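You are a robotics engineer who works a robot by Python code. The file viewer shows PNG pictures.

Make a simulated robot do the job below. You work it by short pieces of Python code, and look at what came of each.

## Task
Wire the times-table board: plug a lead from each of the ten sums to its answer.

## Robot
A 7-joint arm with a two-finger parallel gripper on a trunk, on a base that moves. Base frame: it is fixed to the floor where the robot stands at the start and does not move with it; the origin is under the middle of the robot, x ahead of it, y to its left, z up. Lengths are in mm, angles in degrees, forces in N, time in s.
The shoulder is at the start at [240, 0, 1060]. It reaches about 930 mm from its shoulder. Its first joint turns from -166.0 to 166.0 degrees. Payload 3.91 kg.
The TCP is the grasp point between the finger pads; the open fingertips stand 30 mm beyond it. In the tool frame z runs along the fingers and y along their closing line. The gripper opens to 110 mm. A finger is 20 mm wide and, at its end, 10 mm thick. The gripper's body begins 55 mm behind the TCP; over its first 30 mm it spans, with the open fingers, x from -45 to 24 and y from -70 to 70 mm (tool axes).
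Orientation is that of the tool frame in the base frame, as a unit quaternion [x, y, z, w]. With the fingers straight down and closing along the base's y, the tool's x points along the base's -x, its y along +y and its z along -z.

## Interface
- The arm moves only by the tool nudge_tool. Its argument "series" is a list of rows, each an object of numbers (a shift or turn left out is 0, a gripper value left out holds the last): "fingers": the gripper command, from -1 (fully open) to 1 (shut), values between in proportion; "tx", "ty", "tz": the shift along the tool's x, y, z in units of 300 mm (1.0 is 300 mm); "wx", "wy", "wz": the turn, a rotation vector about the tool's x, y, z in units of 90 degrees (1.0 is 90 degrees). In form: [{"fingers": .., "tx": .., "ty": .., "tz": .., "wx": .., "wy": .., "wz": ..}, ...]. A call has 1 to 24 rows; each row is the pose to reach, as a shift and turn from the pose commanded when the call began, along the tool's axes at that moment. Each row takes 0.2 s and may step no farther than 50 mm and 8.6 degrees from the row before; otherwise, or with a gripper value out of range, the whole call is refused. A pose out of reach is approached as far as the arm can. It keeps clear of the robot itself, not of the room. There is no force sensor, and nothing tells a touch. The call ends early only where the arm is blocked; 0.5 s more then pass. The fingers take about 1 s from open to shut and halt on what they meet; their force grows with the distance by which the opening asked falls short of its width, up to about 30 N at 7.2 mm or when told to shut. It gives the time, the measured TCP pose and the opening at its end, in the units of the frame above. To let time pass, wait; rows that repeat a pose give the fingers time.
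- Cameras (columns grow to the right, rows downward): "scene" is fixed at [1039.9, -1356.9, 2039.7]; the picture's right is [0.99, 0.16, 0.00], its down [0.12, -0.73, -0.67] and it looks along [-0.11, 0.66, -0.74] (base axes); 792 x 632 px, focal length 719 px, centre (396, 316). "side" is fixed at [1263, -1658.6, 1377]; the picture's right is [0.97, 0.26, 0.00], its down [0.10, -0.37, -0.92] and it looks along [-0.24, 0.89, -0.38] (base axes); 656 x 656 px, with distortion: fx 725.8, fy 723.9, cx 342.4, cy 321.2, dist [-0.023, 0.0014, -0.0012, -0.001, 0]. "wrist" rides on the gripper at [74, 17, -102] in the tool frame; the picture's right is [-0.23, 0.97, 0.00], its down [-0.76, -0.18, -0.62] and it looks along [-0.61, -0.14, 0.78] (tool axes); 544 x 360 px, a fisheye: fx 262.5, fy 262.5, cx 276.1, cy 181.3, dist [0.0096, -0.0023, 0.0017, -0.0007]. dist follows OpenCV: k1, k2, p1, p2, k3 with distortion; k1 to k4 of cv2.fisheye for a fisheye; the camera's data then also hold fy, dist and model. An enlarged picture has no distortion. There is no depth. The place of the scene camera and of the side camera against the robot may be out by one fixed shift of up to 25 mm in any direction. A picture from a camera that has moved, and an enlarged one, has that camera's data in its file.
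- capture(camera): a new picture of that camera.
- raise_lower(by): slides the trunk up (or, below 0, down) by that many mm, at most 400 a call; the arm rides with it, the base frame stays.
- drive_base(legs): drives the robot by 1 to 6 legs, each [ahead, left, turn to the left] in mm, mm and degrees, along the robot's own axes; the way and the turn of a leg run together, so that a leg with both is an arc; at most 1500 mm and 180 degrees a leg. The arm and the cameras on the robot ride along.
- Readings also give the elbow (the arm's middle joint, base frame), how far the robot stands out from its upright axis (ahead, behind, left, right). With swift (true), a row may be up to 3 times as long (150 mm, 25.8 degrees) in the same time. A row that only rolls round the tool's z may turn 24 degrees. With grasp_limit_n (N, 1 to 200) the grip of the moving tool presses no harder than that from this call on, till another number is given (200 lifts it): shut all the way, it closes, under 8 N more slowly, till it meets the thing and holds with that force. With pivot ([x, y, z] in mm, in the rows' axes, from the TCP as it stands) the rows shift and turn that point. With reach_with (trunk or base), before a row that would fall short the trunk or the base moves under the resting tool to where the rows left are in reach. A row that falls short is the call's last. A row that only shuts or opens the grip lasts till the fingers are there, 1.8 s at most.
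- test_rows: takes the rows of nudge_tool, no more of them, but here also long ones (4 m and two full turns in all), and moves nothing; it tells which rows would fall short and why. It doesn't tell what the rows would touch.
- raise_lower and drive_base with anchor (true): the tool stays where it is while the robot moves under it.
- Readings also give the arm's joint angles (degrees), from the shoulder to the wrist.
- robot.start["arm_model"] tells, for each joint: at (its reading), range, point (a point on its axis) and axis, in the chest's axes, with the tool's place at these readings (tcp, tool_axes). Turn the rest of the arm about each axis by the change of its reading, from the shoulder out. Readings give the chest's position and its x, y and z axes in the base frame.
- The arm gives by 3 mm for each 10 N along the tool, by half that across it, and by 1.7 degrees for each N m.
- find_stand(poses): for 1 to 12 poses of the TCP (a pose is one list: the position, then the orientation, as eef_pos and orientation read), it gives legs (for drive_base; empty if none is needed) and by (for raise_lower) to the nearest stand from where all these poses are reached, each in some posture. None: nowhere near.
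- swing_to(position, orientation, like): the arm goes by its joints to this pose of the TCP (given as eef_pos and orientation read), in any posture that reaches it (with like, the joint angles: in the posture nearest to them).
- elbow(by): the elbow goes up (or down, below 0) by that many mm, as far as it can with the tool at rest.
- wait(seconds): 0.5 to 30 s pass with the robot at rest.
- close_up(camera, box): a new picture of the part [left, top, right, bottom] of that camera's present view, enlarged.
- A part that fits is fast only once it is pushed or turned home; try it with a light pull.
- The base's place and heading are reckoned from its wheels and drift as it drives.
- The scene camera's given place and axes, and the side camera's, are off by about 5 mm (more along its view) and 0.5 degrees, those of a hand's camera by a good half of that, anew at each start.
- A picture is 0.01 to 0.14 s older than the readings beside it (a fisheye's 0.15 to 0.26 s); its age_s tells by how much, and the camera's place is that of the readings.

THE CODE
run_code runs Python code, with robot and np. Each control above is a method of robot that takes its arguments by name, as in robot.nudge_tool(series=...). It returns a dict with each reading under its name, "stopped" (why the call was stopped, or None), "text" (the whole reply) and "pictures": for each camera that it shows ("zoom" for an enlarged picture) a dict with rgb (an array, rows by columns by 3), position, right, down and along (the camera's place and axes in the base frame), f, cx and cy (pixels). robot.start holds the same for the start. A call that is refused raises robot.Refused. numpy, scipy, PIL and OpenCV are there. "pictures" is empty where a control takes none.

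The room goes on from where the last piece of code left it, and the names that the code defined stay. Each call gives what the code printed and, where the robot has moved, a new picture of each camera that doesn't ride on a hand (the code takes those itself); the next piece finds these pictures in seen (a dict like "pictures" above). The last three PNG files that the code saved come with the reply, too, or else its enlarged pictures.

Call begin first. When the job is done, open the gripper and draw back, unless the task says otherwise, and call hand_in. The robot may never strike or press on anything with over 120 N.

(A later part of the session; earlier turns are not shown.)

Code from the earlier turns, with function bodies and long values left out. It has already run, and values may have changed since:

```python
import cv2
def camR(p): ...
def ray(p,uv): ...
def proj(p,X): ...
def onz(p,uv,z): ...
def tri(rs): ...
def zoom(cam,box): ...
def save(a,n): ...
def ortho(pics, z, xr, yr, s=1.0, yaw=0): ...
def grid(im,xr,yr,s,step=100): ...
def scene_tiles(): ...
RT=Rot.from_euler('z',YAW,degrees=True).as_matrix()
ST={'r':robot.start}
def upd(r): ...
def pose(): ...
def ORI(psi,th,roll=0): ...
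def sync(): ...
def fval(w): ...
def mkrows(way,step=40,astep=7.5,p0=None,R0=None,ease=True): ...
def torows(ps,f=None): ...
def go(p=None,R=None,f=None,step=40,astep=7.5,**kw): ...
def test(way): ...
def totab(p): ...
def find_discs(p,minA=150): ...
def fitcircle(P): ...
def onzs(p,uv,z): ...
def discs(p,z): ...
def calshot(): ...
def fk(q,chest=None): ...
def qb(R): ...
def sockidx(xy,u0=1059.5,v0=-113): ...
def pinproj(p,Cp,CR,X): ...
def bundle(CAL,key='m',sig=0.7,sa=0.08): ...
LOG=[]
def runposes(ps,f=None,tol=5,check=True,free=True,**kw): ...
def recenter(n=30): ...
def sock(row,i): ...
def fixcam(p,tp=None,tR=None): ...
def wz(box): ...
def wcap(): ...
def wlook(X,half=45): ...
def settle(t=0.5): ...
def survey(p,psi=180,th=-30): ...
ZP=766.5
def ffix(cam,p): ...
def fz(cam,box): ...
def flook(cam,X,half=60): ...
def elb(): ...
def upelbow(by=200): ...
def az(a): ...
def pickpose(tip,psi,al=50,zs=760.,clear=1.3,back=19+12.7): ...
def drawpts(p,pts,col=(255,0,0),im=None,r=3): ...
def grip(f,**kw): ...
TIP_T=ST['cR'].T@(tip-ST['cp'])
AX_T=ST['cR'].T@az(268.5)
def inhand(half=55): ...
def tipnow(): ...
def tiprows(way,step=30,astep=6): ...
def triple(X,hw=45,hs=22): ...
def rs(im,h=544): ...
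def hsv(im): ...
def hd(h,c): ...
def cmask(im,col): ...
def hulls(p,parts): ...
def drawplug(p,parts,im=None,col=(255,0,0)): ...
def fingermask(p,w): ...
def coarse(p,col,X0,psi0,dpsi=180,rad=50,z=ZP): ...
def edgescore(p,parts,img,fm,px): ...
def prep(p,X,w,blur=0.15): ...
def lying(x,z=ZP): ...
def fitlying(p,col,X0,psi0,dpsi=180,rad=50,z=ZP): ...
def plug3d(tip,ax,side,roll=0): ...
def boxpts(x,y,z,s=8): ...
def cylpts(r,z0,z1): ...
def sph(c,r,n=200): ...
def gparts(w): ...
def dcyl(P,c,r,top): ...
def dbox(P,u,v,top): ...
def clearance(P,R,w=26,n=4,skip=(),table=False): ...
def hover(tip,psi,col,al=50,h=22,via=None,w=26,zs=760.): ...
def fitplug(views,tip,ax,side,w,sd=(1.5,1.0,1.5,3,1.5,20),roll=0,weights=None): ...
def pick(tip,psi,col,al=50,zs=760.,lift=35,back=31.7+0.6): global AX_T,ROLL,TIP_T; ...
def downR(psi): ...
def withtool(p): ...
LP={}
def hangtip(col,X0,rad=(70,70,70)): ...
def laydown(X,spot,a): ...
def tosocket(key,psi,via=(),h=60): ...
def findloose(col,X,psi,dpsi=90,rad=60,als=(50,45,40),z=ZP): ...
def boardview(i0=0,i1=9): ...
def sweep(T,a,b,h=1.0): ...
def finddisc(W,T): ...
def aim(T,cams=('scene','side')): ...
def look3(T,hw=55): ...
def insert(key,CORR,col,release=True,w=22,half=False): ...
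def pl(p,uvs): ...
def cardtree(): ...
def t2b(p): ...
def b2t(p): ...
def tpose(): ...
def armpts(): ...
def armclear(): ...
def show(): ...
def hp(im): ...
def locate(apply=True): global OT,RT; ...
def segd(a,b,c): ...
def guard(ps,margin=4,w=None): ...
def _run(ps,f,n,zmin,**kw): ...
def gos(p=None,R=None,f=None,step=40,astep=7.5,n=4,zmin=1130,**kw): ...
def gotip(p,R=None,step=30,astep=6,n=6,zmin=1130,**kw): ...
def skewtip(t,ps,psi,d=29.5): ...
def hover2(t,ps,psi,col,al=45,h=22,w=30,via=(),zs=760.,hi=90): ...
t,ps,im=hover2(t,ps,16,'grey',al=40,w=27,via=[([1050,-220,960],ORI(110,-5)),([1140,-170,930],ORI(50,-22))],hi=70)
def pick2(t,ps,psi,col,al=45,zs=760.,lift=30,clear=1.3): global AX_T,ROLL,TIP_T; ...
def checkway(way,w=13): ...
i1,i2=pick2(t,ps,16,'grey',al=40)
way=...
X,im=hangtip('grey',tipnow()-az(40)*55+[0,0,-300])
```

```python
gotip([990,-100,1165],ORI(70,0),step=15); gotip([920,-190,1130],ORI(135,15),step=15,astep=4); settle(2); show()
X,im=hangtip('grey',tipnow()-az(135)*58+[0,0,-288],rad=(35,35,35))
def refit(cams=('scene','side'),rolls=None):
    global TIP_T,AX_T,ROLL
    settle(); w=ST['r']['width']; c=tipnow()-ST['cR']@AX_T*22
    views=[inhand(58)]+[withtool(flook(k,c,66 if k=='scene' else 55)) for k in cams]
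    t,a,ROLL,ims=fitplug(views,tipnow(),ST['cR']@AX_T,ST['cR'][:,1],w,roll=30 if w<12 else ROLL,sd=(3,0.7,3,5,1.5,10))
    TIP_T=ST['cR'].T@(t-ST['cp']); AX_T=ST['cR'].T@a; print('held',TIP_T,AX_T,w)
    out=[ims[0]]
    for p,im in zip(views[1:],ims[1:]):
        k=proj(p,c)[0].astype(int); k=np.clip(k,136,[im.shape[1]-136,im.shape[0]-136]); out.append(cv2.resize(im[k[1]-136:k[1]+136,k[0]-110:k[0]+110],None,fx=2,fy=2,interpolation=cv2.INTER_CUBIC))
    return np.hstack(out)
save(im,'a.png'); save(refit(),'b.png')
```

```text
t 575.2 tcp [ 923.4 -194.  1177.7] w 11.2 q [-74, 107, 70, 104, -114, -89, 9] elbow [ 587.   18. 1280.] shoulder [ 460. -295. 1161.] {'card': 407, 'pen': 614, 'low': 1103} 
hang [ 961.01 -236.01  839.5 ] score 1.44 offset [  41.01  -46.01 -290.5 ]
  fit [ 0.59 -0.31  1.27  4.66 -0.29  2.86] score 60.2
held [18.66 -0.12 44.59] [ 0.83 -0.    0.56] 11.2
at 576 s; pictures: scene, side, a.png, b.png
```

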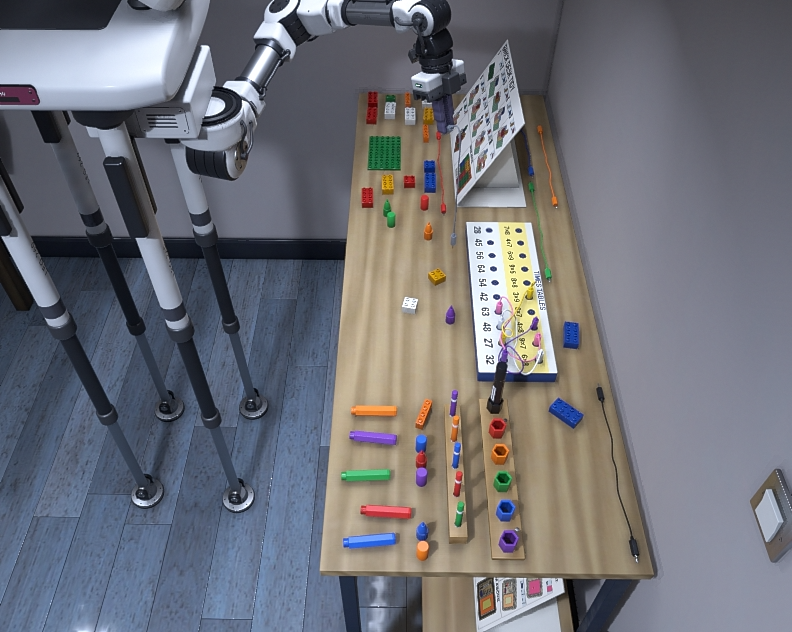

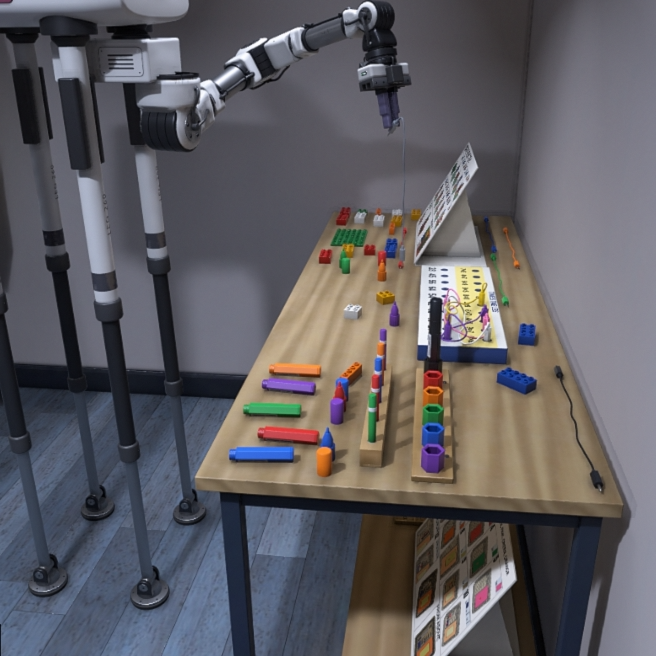

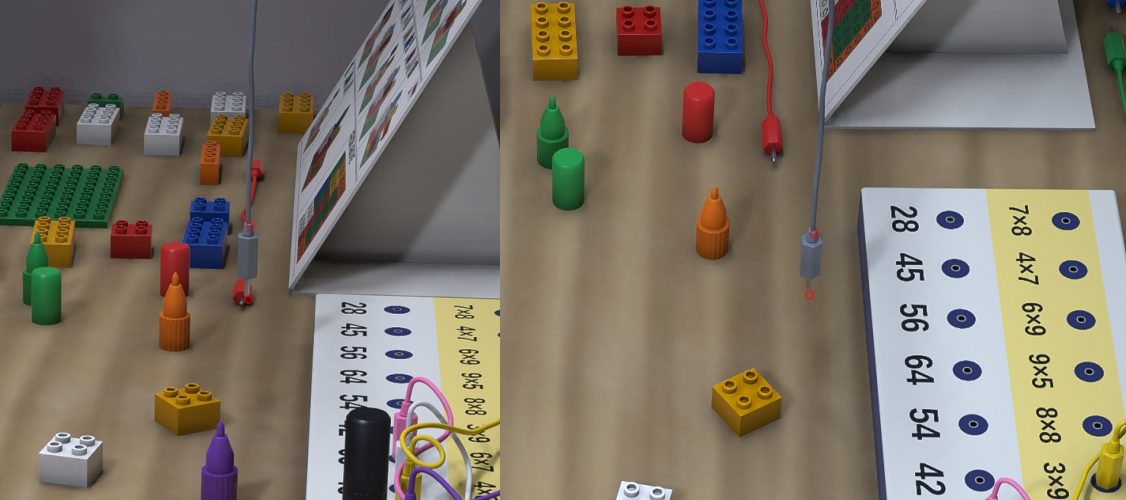

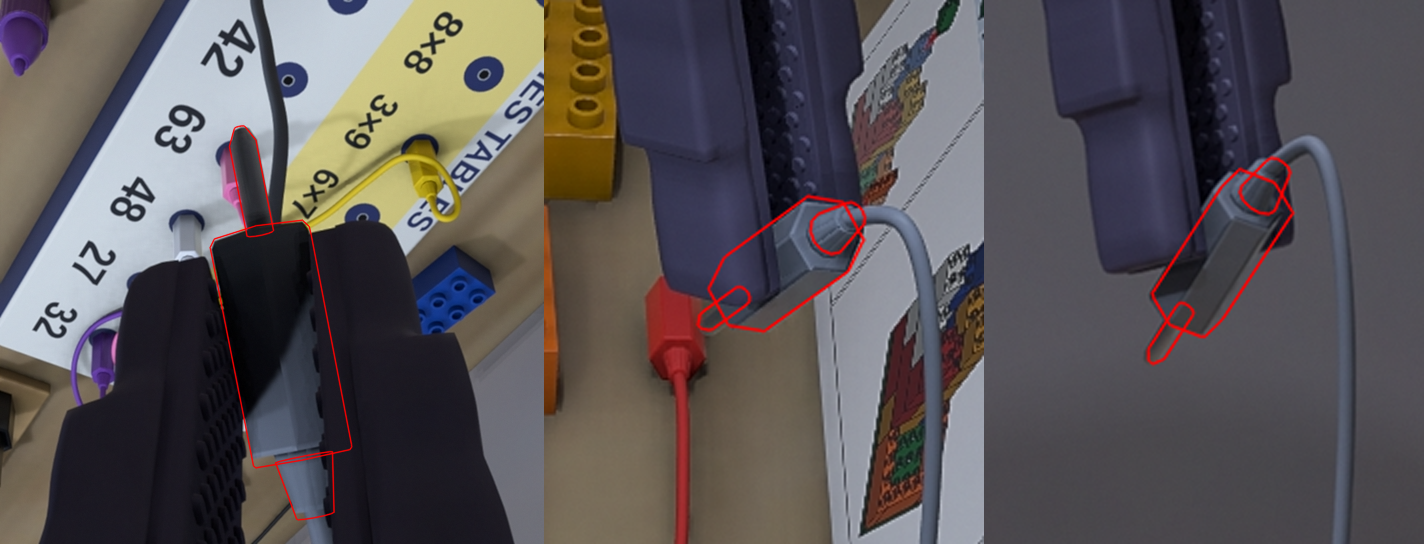

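```python
T=sock(0,0)
for psi in (110,120,130,140,150,160): R=downR(psi); print(psi,clearance(T-[0,0,14]-R@TIP_T,R,22,3))
def laydown(X,spot,a,zs=760.):
    OFF=X-tipnow(); B=np.array([spot[0],spot[1],zs])-OFF; d=az(a)
    gotip([B[0],B[1],max(tipnow()[2],B[2]+30)],step=15); settle(1.5)
    gotip(B+[0,0,10],step=15); settle(1.5)
    gotip(B+d*8+[0,0,-3],step=6); gotip(B+d*60+[0,0,-25],step=12); gotip(B+d*105+[0,0,-70],step=12); print('laid; tip at',tipnow())
laydown(X,(1093,-312),95,796.)
CORR,im=tosocket((0,0),135,via=[([1055,-130,920],ORI(135,40))],h=50); save(im,'b.png')
```

```text
110 [(0.5, 'body', 'card'), (1.1, 'flange', 'card'), (1.3, 'fing', 'board')]
120 [(0.7, 'cam', 'card'), (1.3, 'fing', 'board'), (1.6, 'body', 'card')]
130 [(1.3, 'fing', 'board'), (3.2, 'body', 'card'), (12.6, 'cam', 'card')]
140 [(1.3, 'fing', 'board'), (12.7, 'cam', 'redcap'), (13.1, 'body', 'card')]
150 [(1.3, 'fing', 'board'), (5.5, 'cam', 'redcap'), (27.7, 'body', 'card')]
160 [(1.3, 'fing', 'board'), (18.8, 'cam', 'redcap'), (23.3, 'cam', 'orangecone')]
laid; tip at [1041.64 -160.84 1016.79]
clear [(5.7, 'body', 'card'), (22.0, 'cam', 'redcap'), (22.8, 'cam', 'card'), (30.1, 'cam', 'table')]
  fit [-0.3   0.22 -0.01  0.36 -0.01 -7.65] score 58.6
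disc 0.69 [-0.16  0.28 -1.15] tip-T [-0.15  0.57  5.15] pred [0. 0. 6.] axis [-0.  0. -1.]
t 596.1 tcp [1042.5  -96.5  841.2] w 11.1 q [-72, 86, 117, 80, -160, -32, 88] elbow [ 601.   36. 1121.] shoulder [ 461. -295. 1158.] {'card': 91, 'pen': 604, 'low': 897}
at 596 s; pictures: scene, side, b.png
```

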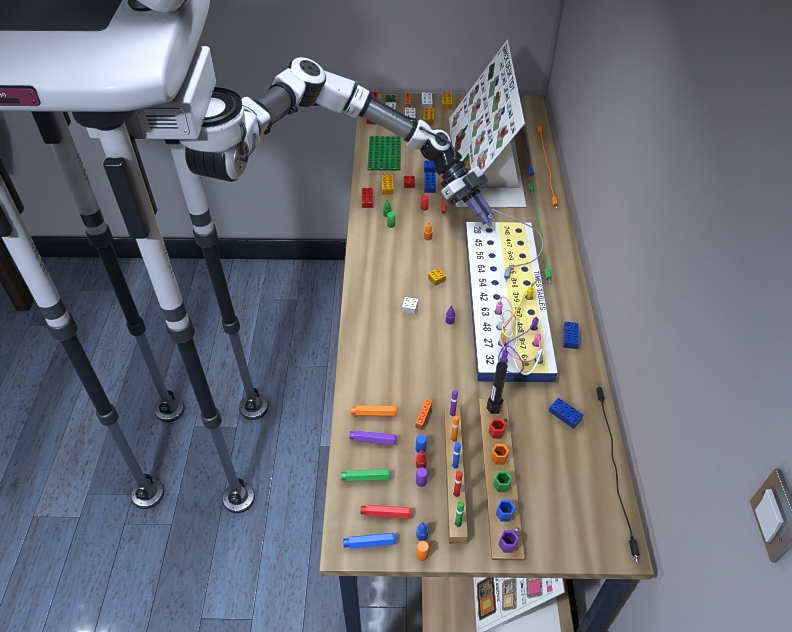

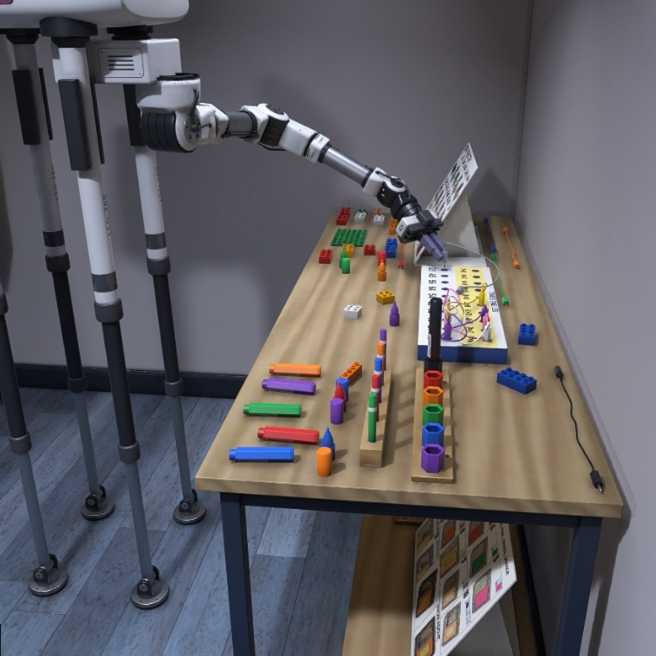

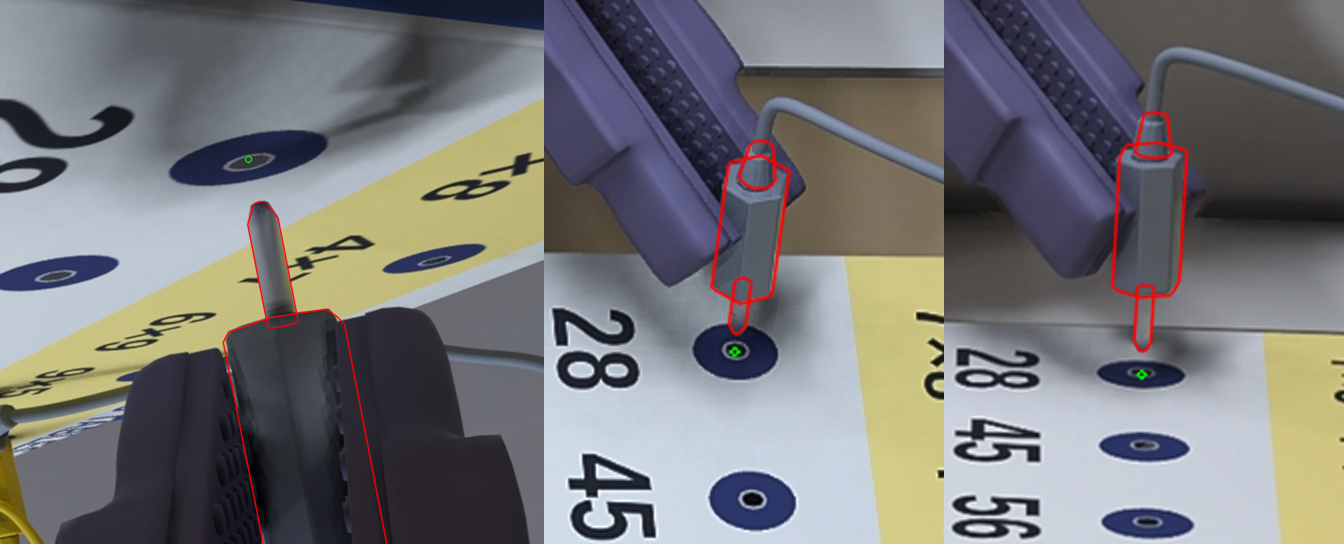

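```python
gotip(T+[0,0,6],downR(142)); 
R=ST['cR']; P=T-[0,0,14]-R@TIP_T
print([clearance(P-R[:,2]*d+[0,0,h],R,22,1,skip=('board',))[0] for d,h in ((0,0),(20,0),(40,0),(55,25),(70,50))])
CORR,im=aim(T); assert np.abs(CORR).max()<1.6
im=insert((0,0),CORR,'grey')
gos([930,-150,960],ORI(170,10))
a=flook('scene',[1095,-250,802],66); save(np.hstack([im,rs(a['rgb']),rs(flook('side',[1095,-250,810],55)['rgb'])]),'a.png')
```

```text
[(10.1, 'cam', 'redcap'), (6.4, 'cam', 'redcap'), (11.6, 'cam', 'redcap'), (44.6, 'cam', 'redcap'), (73.4, 'body', 'card')]
  fit [-0.3   0.14 -0.32 -0.93 -0.05 -2.45] score 66.2
disc 0.72 [-0.01  0.29 -0.73] tip-T [0.2  0.28 5.57] pred [0. 0. 6.] axis [ 0.01 -0.01 -1.  ]
insert (0, 0) [(-4, 0.6), (-10, 1.9), (-17, 3.3), (-19.5, 5.2), ('pull', -1.6, 'rose', 0.4)] w 11.1
at 616 s; pictures: scene, side, a.png
```

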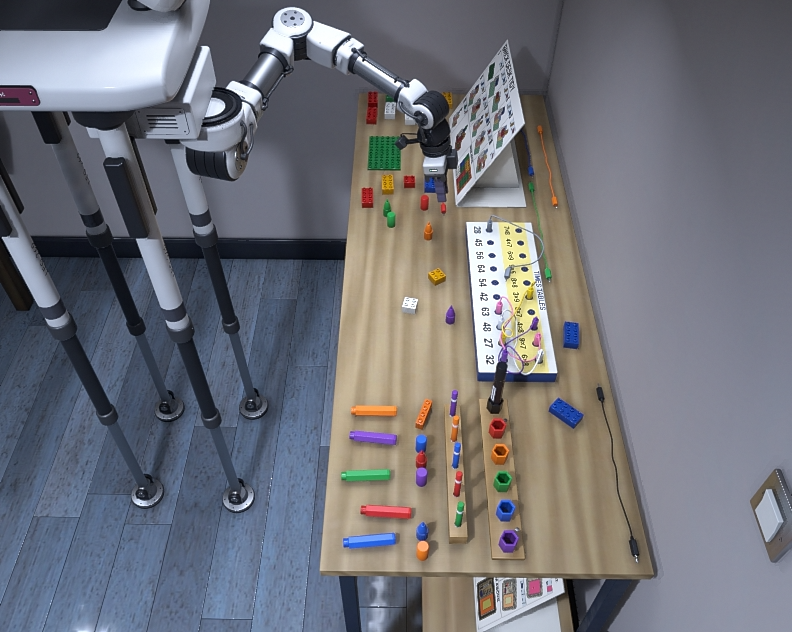

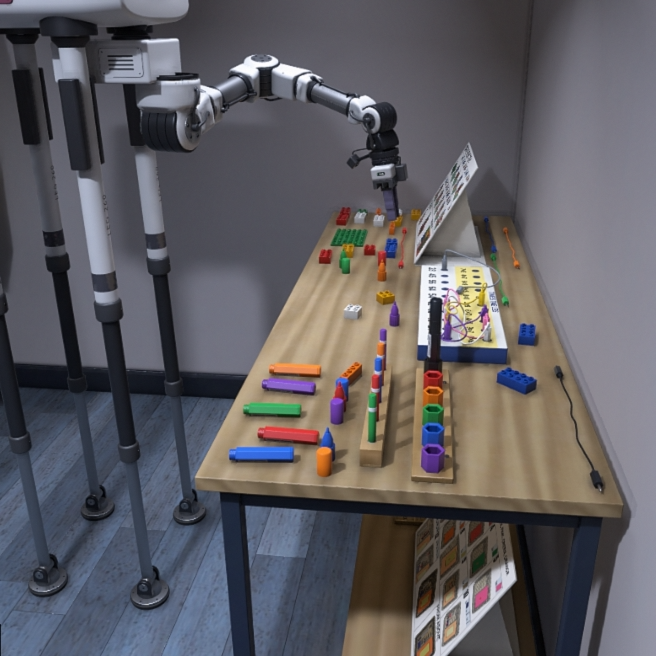

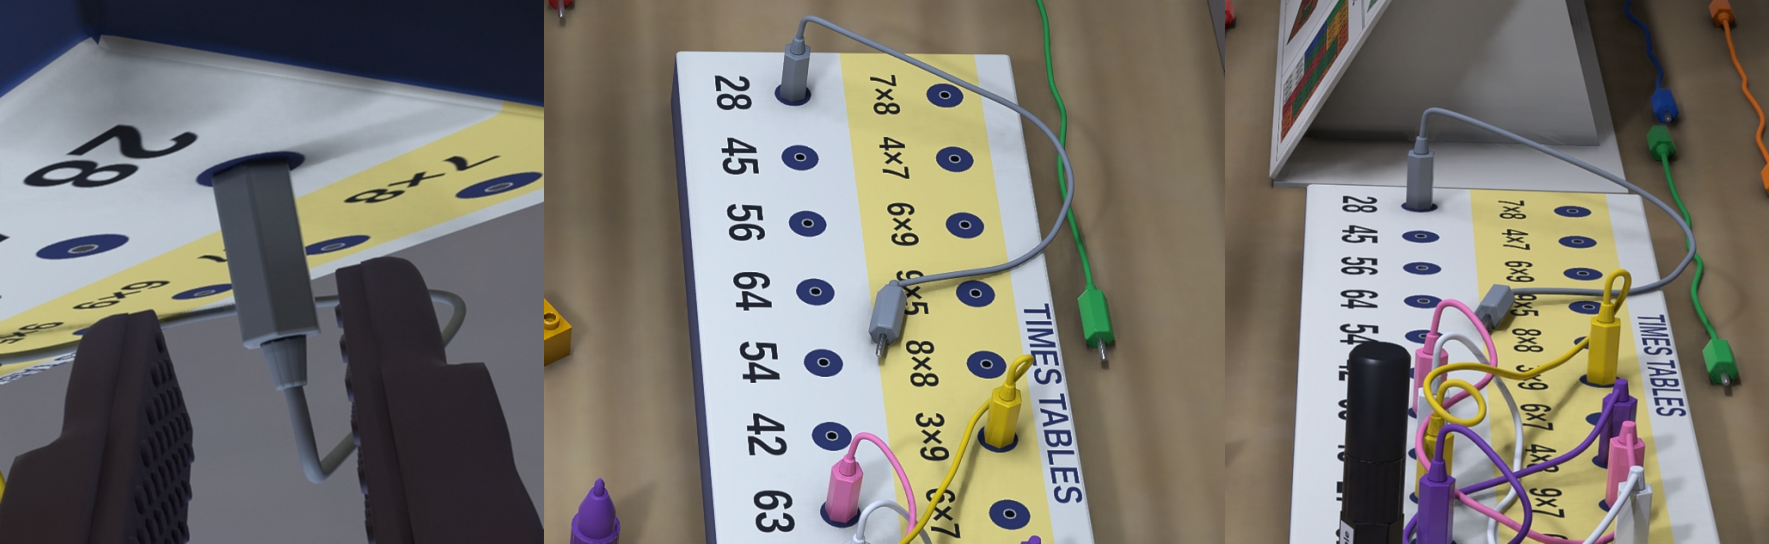

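```python
k=632/544; tp_=onz(a,((877-544)*k,360*k),802.5); rp_=onz(a,((897-544)*k,283*k),802.5); d=tp_-rp_; print(tp_,np.degrees(np.arctan2(d[1],d[0]))%360,np.linalg.norm(d))
_coarse=coarse
def coarse(p,col,X0,psi0,dpsi=180,rad=50,z=ZP):
    if col=='none': return 0,psi0,np.array([X0[0],X0[1],z])+az(psi0)*28
    return _coarse(p,col,X0,psi0,dpsi,rad,z)
ps=np.degrees(np.arctan2(d[1],d[0]))%360
t,ps,im0=fitlying(a,'none',tp_-az(ps)*28,ps,z=802.5)
for al in (50,45): print(clearance(*pickpose(t,ps,al,796.),26,4,skip=('board',)))
t,ps,im=hover(t,ps,'none',al=48,zs=796.,via=[([1020,-230,950],ORI(215,-15))])
save(np.hstack([rs(im0),im]),'a.png')
```

```text
[1084.84 -308.87  802.5 ] 254.5218399147554 53.167648864648115
none coarse 0.00 [1084.84 -308.87  802.5 ] 254.5218399147554 fine 57.7 [1085.74 -306.22  802.5 ] 255.7
[(46.9, 'body', 'plug00'), (50.0, 'box', 'plug00'), (54.0, 'flange', 'plug00'), (54.9, 'fing', 'plug15')]
[(53.9, 'fing', 'plug15'), (57.2, 'box', 'plug00'), (58.0, 'body', 'plug00'), (64.0, 'flange', 'plug00')]
clear [(1.3, 'fing', 'board'), (32.2, 'box', 'board'), (47.8, 'body', 'board'), (51.5, 'body', 'plug00')]
none coarse 0.00 [1085.74 -306.22  802.5 ] 255.66878140861843 fine 69.1 [1086.39 -306.12  802.5 ] 255.7
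t 624.0 tcp [1098.3 -261.1  847.1] w 26.2 q [-22, 78, 116, 16, -156, -93, -62] elbow [ 795. -190. 1084.] shoulder [ 461. -296. 1170.] {'card': 72, 'pen': 436, 'low': 926}
at 624 s; pictures: scene, side, a.png
```

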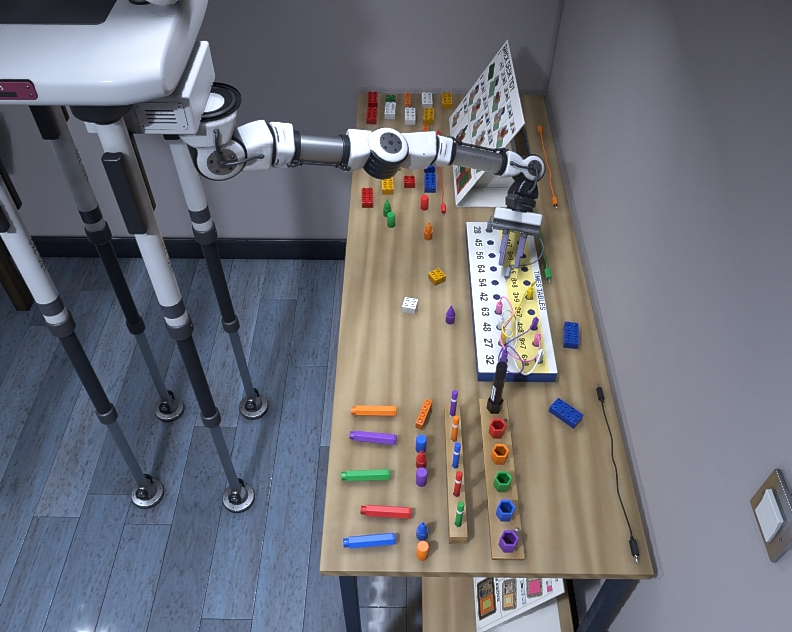

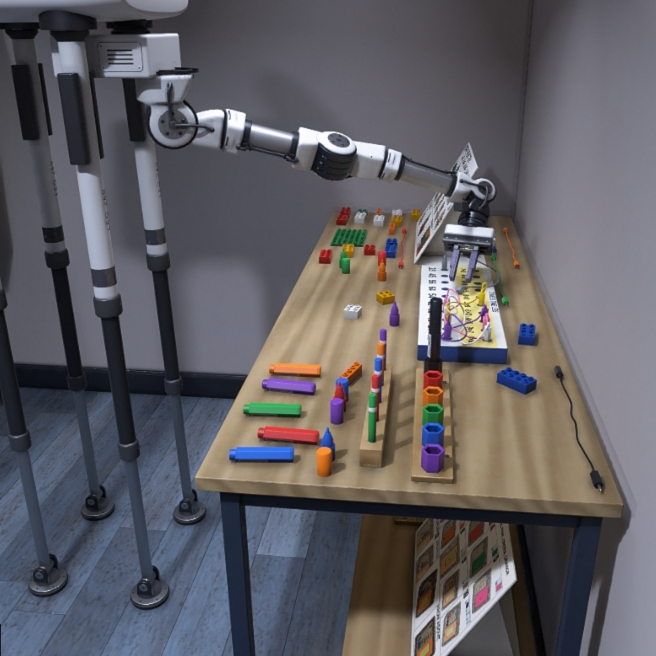

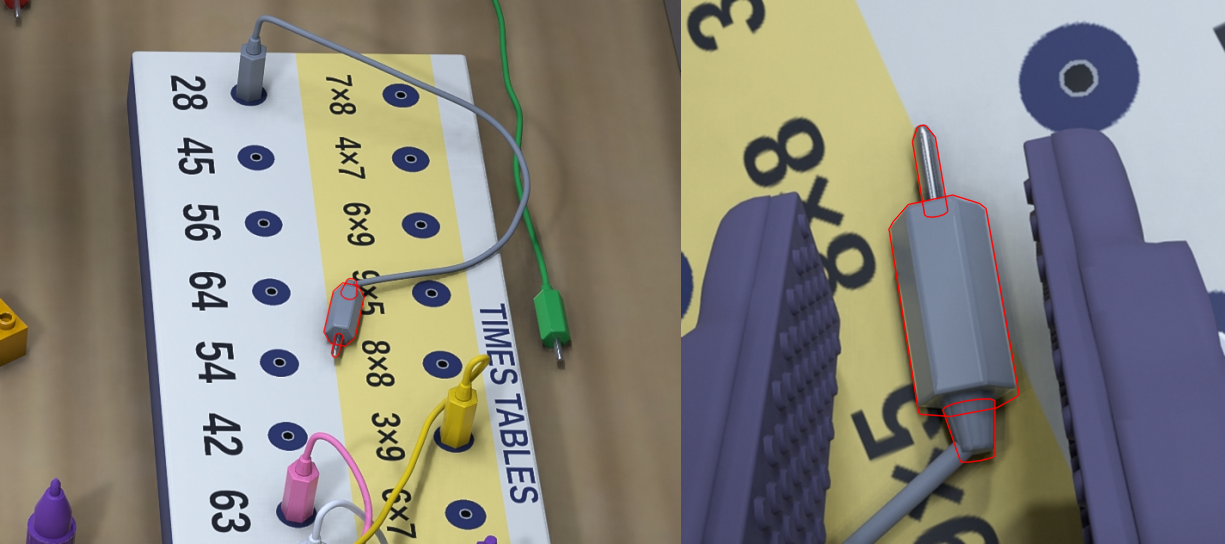

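```python
i1,i2=pick2(t,ps,ps,'none',al=48,zs=796.); save(np.hstack([i1,i2]),'a.png'); show()
CORR,im=tosocket((1,1),195,via=[([1100,-265,890],ORI(235,-10)),([1125,-200,900],downR(205))],h=60); save(im,'b.png')
```

```text
Traceback (most recent call last):
  File "code63", line 2, in <module>
    i1,i2=pick2(t,ps,ps,'none',al=48,zs=796.); save(np.hstack([i1,i2]),'a.png'); show()
          ~~~~~^^^^^^^^^^^^^^^^^^^^^^^^^^^^^^
  File "code57", line 5, in pick2
    go(P+[0,0,5],R,step=8); go(P,R,step=5,free=False); settle(); e=tpose()[0]-ST['cp']
    ~~^^^^^^^^^^^^^^^^^^^^
  File "code5", line 48, in go
    return runposes(mkrows([(ST['cp'] if p is None else p,R)],step,astep),f,**kw)
  File "code11", line 9, in runposes
    if 'every row is in reach' not in t: raise RuntimeError('reach: '+t)
                                         ^^^^^^^^^^^^^^^^^^^^^^^^^^^^^^^
RuntimeError: reach: would fall short: row 2, 3 (row 2: the arm is stretched; short by 6.0 mm and 0.0 degrees; the last pose is in reach with the trunk moved by -50.0 mm; with reach_with the robot looks for a place from which the rows are in reach)
at 624 s; pictures: scene, side
```

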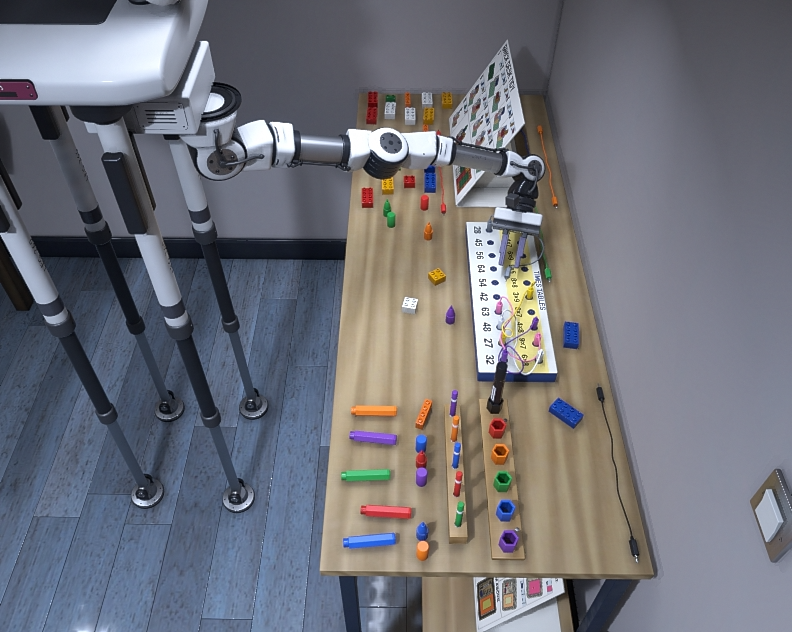

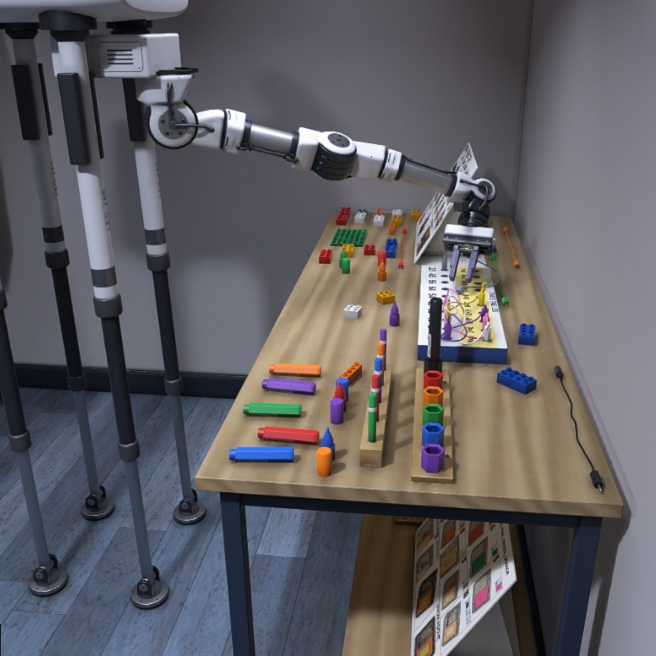

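```python
def resync(n=6):
    """a few small free moves, to average the noisy readings"""
    sync(); LOG.clear(); p=ST['cp'].copy()
    for d in ([0,0,8],[0,-8,8],[-8,-8,8],[-8,0,8],[-8,0,0],[0,0,0])[:n]: go(p+d)
    recenter()
go(ST['cp']+[0,0,45]); R0=ST['cR'].copy(); p0=ST['cp'].copy()
r=upd(robot.raise_lower(by=-70,anchor=True)); print(r['stopped'],tpose()[0]-p0); resync(); print(ST['cp']-p0); show()
t,ps,im=hover(t,ps,'none',al=48,zs=796.)
i1,i2=pick2(t,ps,ps,'none',al=48,zs=796.); save(np.hstack([i1,i2]),'a.png'); show()
CORR,im=tosocket((1,1),195,via=[([1100,-265,890],ORI(235,-10)),([1125,-200,900],downR(205))],h=60); save(im,'b.png')
```

```text
None [-0.1   0.54 -2.81]
recenter 6 [-0.02 -0.34  2.2 ] [-0.01 -0.05  0.02] sd [0.96 0.65 0.36] [0.01 0.07 0.03]
[-0.12  0.2  -0.6 ]
t 630.6 tcp [1096.1 -261.1  890.5] w 26.2 q [-35, 86, 96, 39, -139, -93, -78] elbow [ 774. -123. 1073.] shoulder [ 462. -296. 1099.] {'card': 72, 'pen': 467, 'low': 971} 
clear [(1.3, 'fing', 'board'), (32.2, 'box', 'board'), (47.8, 'body', 'board'), (51.3, 'body', 'plug00')]
none coarse 0.00 [1086.39 -306.12  802.5 ] 255.68453883029264 fine 69.5 [1086.64 -304.97  802.5 ] 255.0
t 633.7 tcp [1096.7 -260.6  845.9] w 26.2 q [-31, 88, 117, 35, -158, -89, -69] elbow [ 787. -139. 1073.] shoulder [ 461. -296. 1100.] {'card': 73, 'pen': 456, 'low': 926} 
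none coarse 0.00 [1086.64 -304.97  802.5 ] 255.0191949617086 fine 68.1 [1085.88 -305.66  802.5 ] 256.0
down e [-0.23 -0.26 -0.31] plug moved [-0.76 -0.69  0.  ] 1.0
w 13.0
  fit [  0.06   0.11   0.26   1.29   0.12 -13.78] score 45.1
held [16.4   0.17 50.93] [0.69 0.   0.73] w 13.0
t 638.8 tcp [1100.4 -258.   855.2] w 13.0 q [-31, 85, 104, 33, -145, -92, -72] elbow [ 785. -141. 1061.] shoulder [ 460. -296. 1100.] {'card': 71, 'pen': 457, 'low': 933} 
clear [(21.8, 'body', 'plug00'), (32.7, 'fing', 'plug00'), (65.0, 'box', 'plug00'), (68.7, 'cam', 'table')]
  fit [ 0.46 -0.56 -0.22 -1.19  0.72 -2.76] score 88.3
disc 0.84 [0.1  0.14 0.22] tip-T [0.53 0.06 5.77] pred [0. 0. 6.] axis [ 0.02  0.02 -1.  ]
t 647.1 tcp [1115.9 -170.1  849.8] w 13.0 q [-54, 97, 112, 96, -48, -49, -80] elbow [ 699.  -23. 1138.] shoulder [ 462. -297. 1102.] {'card': 197, 'pen': 373, 'low': 941}
at 647 s; pictures: scene, side, a.png, b.png
```

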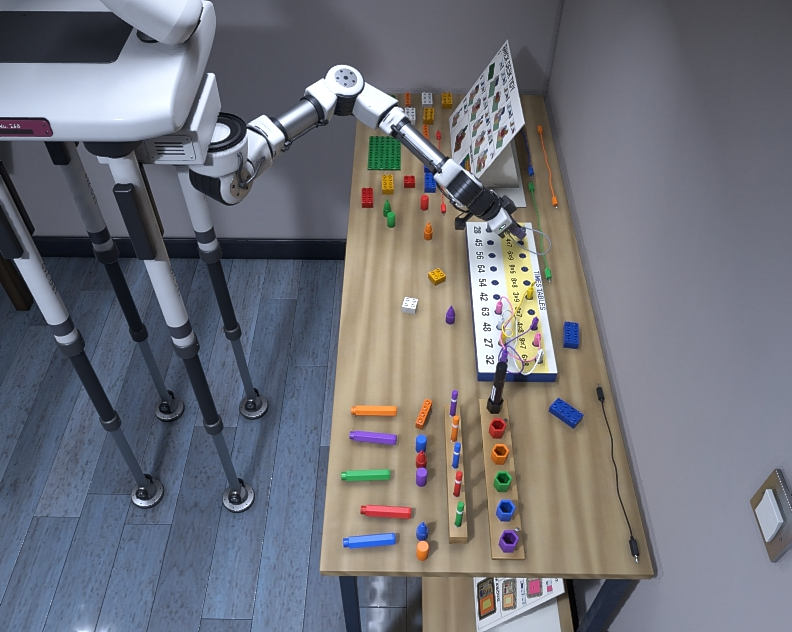

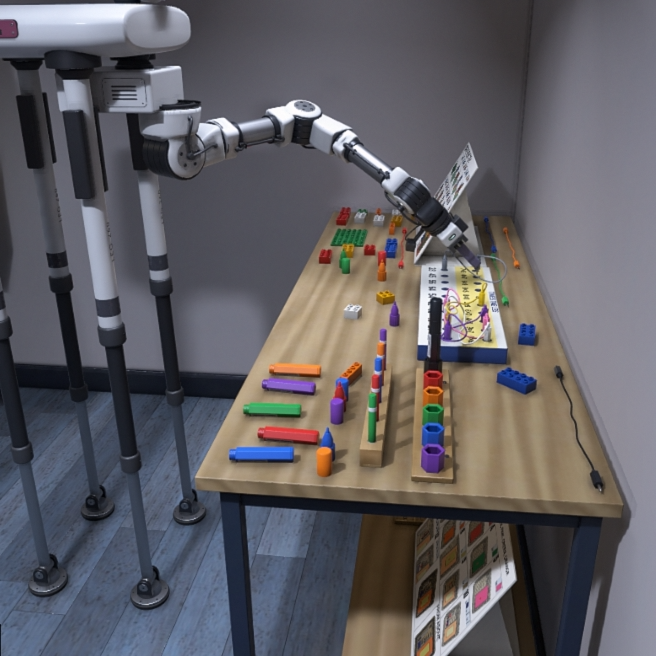

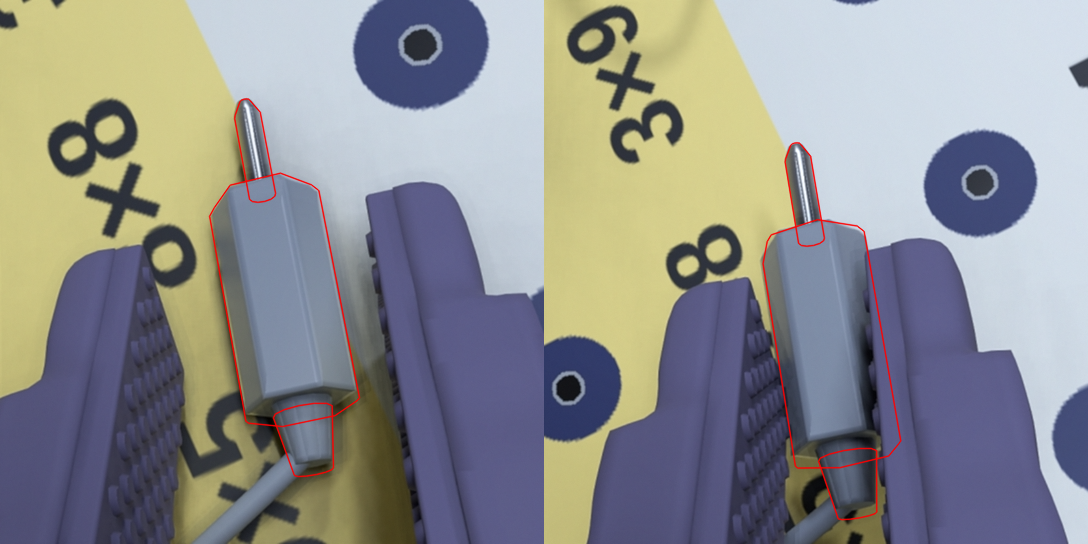

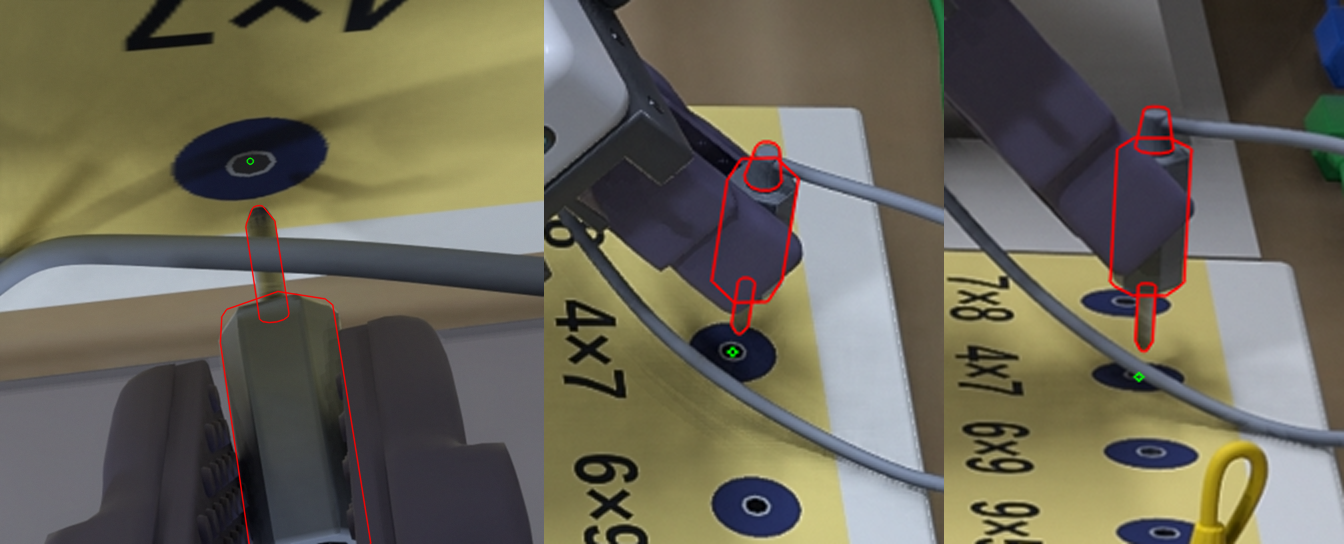

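```python
im=insert((1,1),CORR,'grey')
gos([950,-300,980],ORI(180,0))
save(np.hstack([rs(im,632),boardview(0,5)]),'a.png')
```

```text
insert (1, 1) [(-4, 1.2), (-10, 3.7), (-17, 4.3), (-19.5, 5.4), ('pull', -1.5, 'rose', 0.3)] w 13.0
at 661 s; pictures: scene, side, a.png
```

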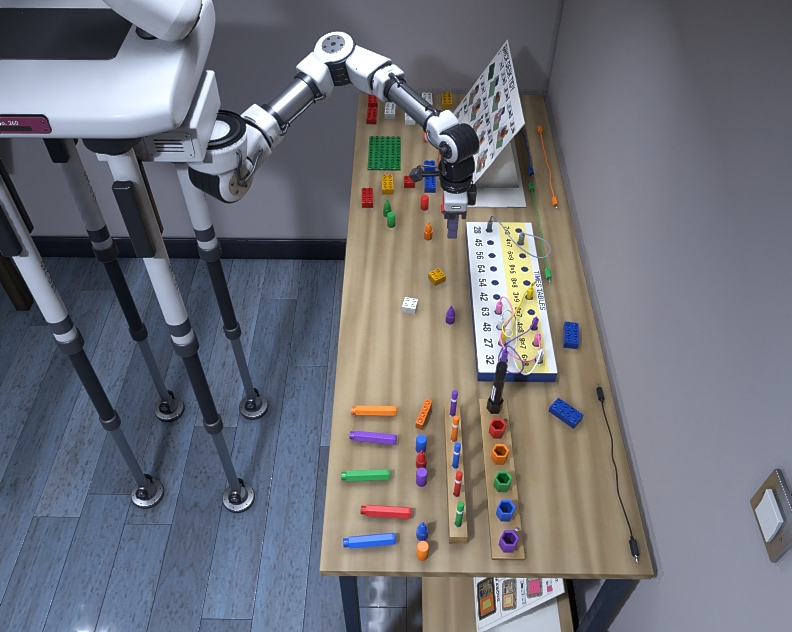

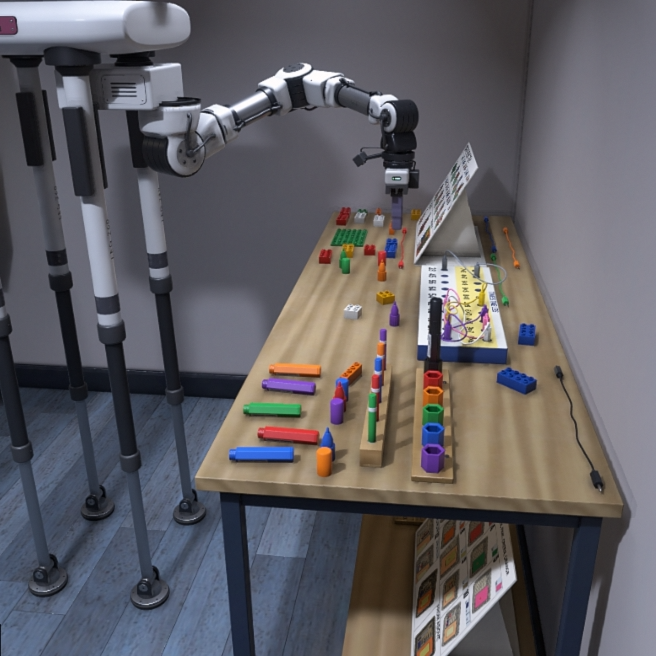

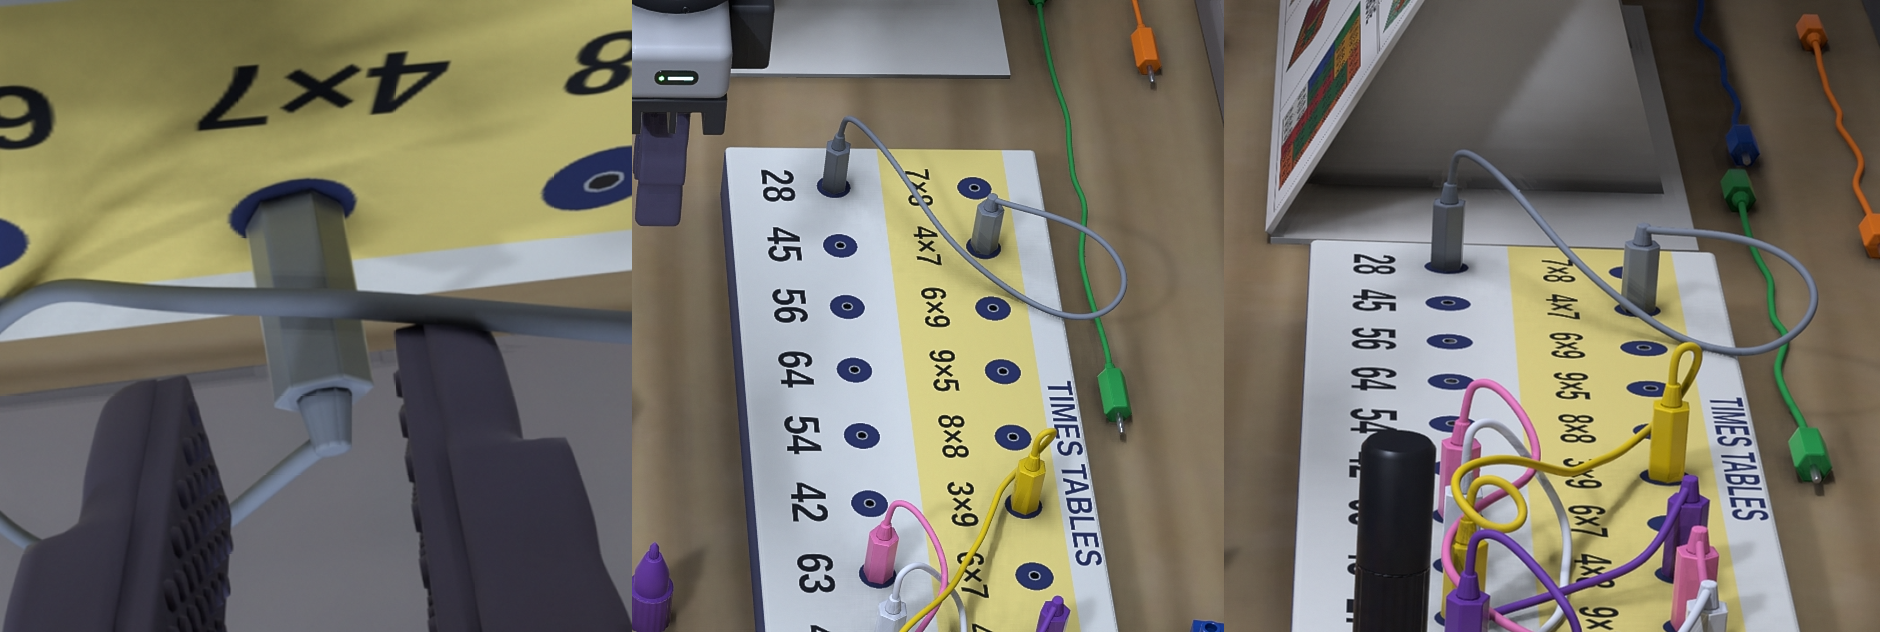

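```python
def drive(du,dv,anchor=False):
    h=np.radians(ST['r']['robot x, y, heading'][2]); d=RT@np.array([du,dv,0.])
    leg=[float(np.cos(h)*d[0]+np.sin(h)*d[1]),float(-np.sin(h)*d[0]+np.cos(h)*d[1]),0]
    p0=ST['cp'].copy(); r=upd(robot.drive_base(legs=[leg],**({'anchor':True} if anchor else {})))
    print('drive',r['stopped'],r['robot x, y, heading'],'tool moved',tpose()[0]-p0); settle(); resync()
def trunk(z):
    by=float(z-armpts()[1][2]); r=upd(robot.raise_lower(by=by,anchor=True)); print('trunk',r['stopped']); resync()
go([900,-300,1000]); drive(115,0)
gos([985,-300,965],ORI(180,-2)); locate(); gos([985,-285,975],ORI(183,0)); locate(False); show()
a=flook('scene',[1200,40,766],66); b=flook('scene',[930,60,770],66)
for name,col,X,psi in [('greenL','green',[1200,100,ZP],90),('orangeR','orange',[1256,38,ZP],270),('blueR','blue',[1207,173,ZP],270)]:
    X=np.array(X,float); t,ps,im=fitlying(flook('scene',X,66),col,X,psi,15,12); LP[name]=(t,ps)
t,ps=LP['greenL']
for psi in (85,90,95):
    for al in (45,50): P,R=pickpose(skewtip(t,ps,psi)+[2,0,0],psi,al,back=32.3); print(psi,al,clearance(P,R,23,4),np.round(P-R[:,2]*205))
```

```text
drive None [377.7, -240.9, 8.5] tool moved [114.9    1.31  -1.6 ]
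recenter 6 [-0.56 -0.81  0.42] [0.12 0.12 0.04] sd [0.69 0.49 0.39] [0.07 0.08 0.05]
board seen off by [ 2.09 -0.18 -0.21] ncc 0.98
board seen off by [-0.35  0.83  0.27] ncc 0.97
t 670.2 tcp [ 985.3 -285.   975. ] w 22.3 q [-63, 106, 87, 121, -105, -84, -60] elbow [ 761.   -3. 1208.] shoulder [ 574. -297. 1109.] {'card': 290, 'pen': 374, 'low': 1051} 
green coarse 0.81 [1199.5  130.3  766.5] 90.0 fine 40.7 [1199.32  128.51  766.5 ] 90.2
orange coarse 0.84 [1256.     8.7  766.5] 270.0 fine 58.2 [1255.65    9.14  766.5 ] 269.5
blue coarse 0.82 [1207.   143.7  766.5] 270.0 fine 52.9 [1207.04  145.07  766.5 ] 270.0
85 45 [(3.9, 'fing', 'card'), (33.8, 'box', 'card'), (36.7, 'box', 'table'), (36.7, 'body', 'card')] [1187.  -62.  935.]
85 50 [(3.9, 'fing', 'card'), (26.8, 'box', 'card'), (29.1, 'box', 'table'), (38.9, 'body', 'wall')] [1186.  -77.  920.]
90 45 [(4.3, 'fing', 'card'), (34.2, 'box', 'card'), (34.6, 'body', 'wall'), (36.7, 'box', 'table')] [1201.  -63.  935.]
90 50 [(4.2, 'fing', 'card'), (27.5, 'box', 'card'), (29.1, 'box', 'table'), (34.6, 'body', 'wall')] [1201.  -77.  920.]
95 45 [(4.1, 'fing', 'card'), (24.8, 'body', 'wall'), (25.7, 'wrist', 'wall'), (35.9, 'box', 'card')] [1216.  -62.  935.]
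95 50 [(4.2, 'fing', 'card'), (24.2, 'body', 'wall'), (24.5, 'wrist', 'wall'), (29.1, 'box', 'table')] [1217.  -77.  920.]
at 670 s; pictures: scene, side, 1336_zoom.png, 1337_zoom.png, 1338_zoom.png
```

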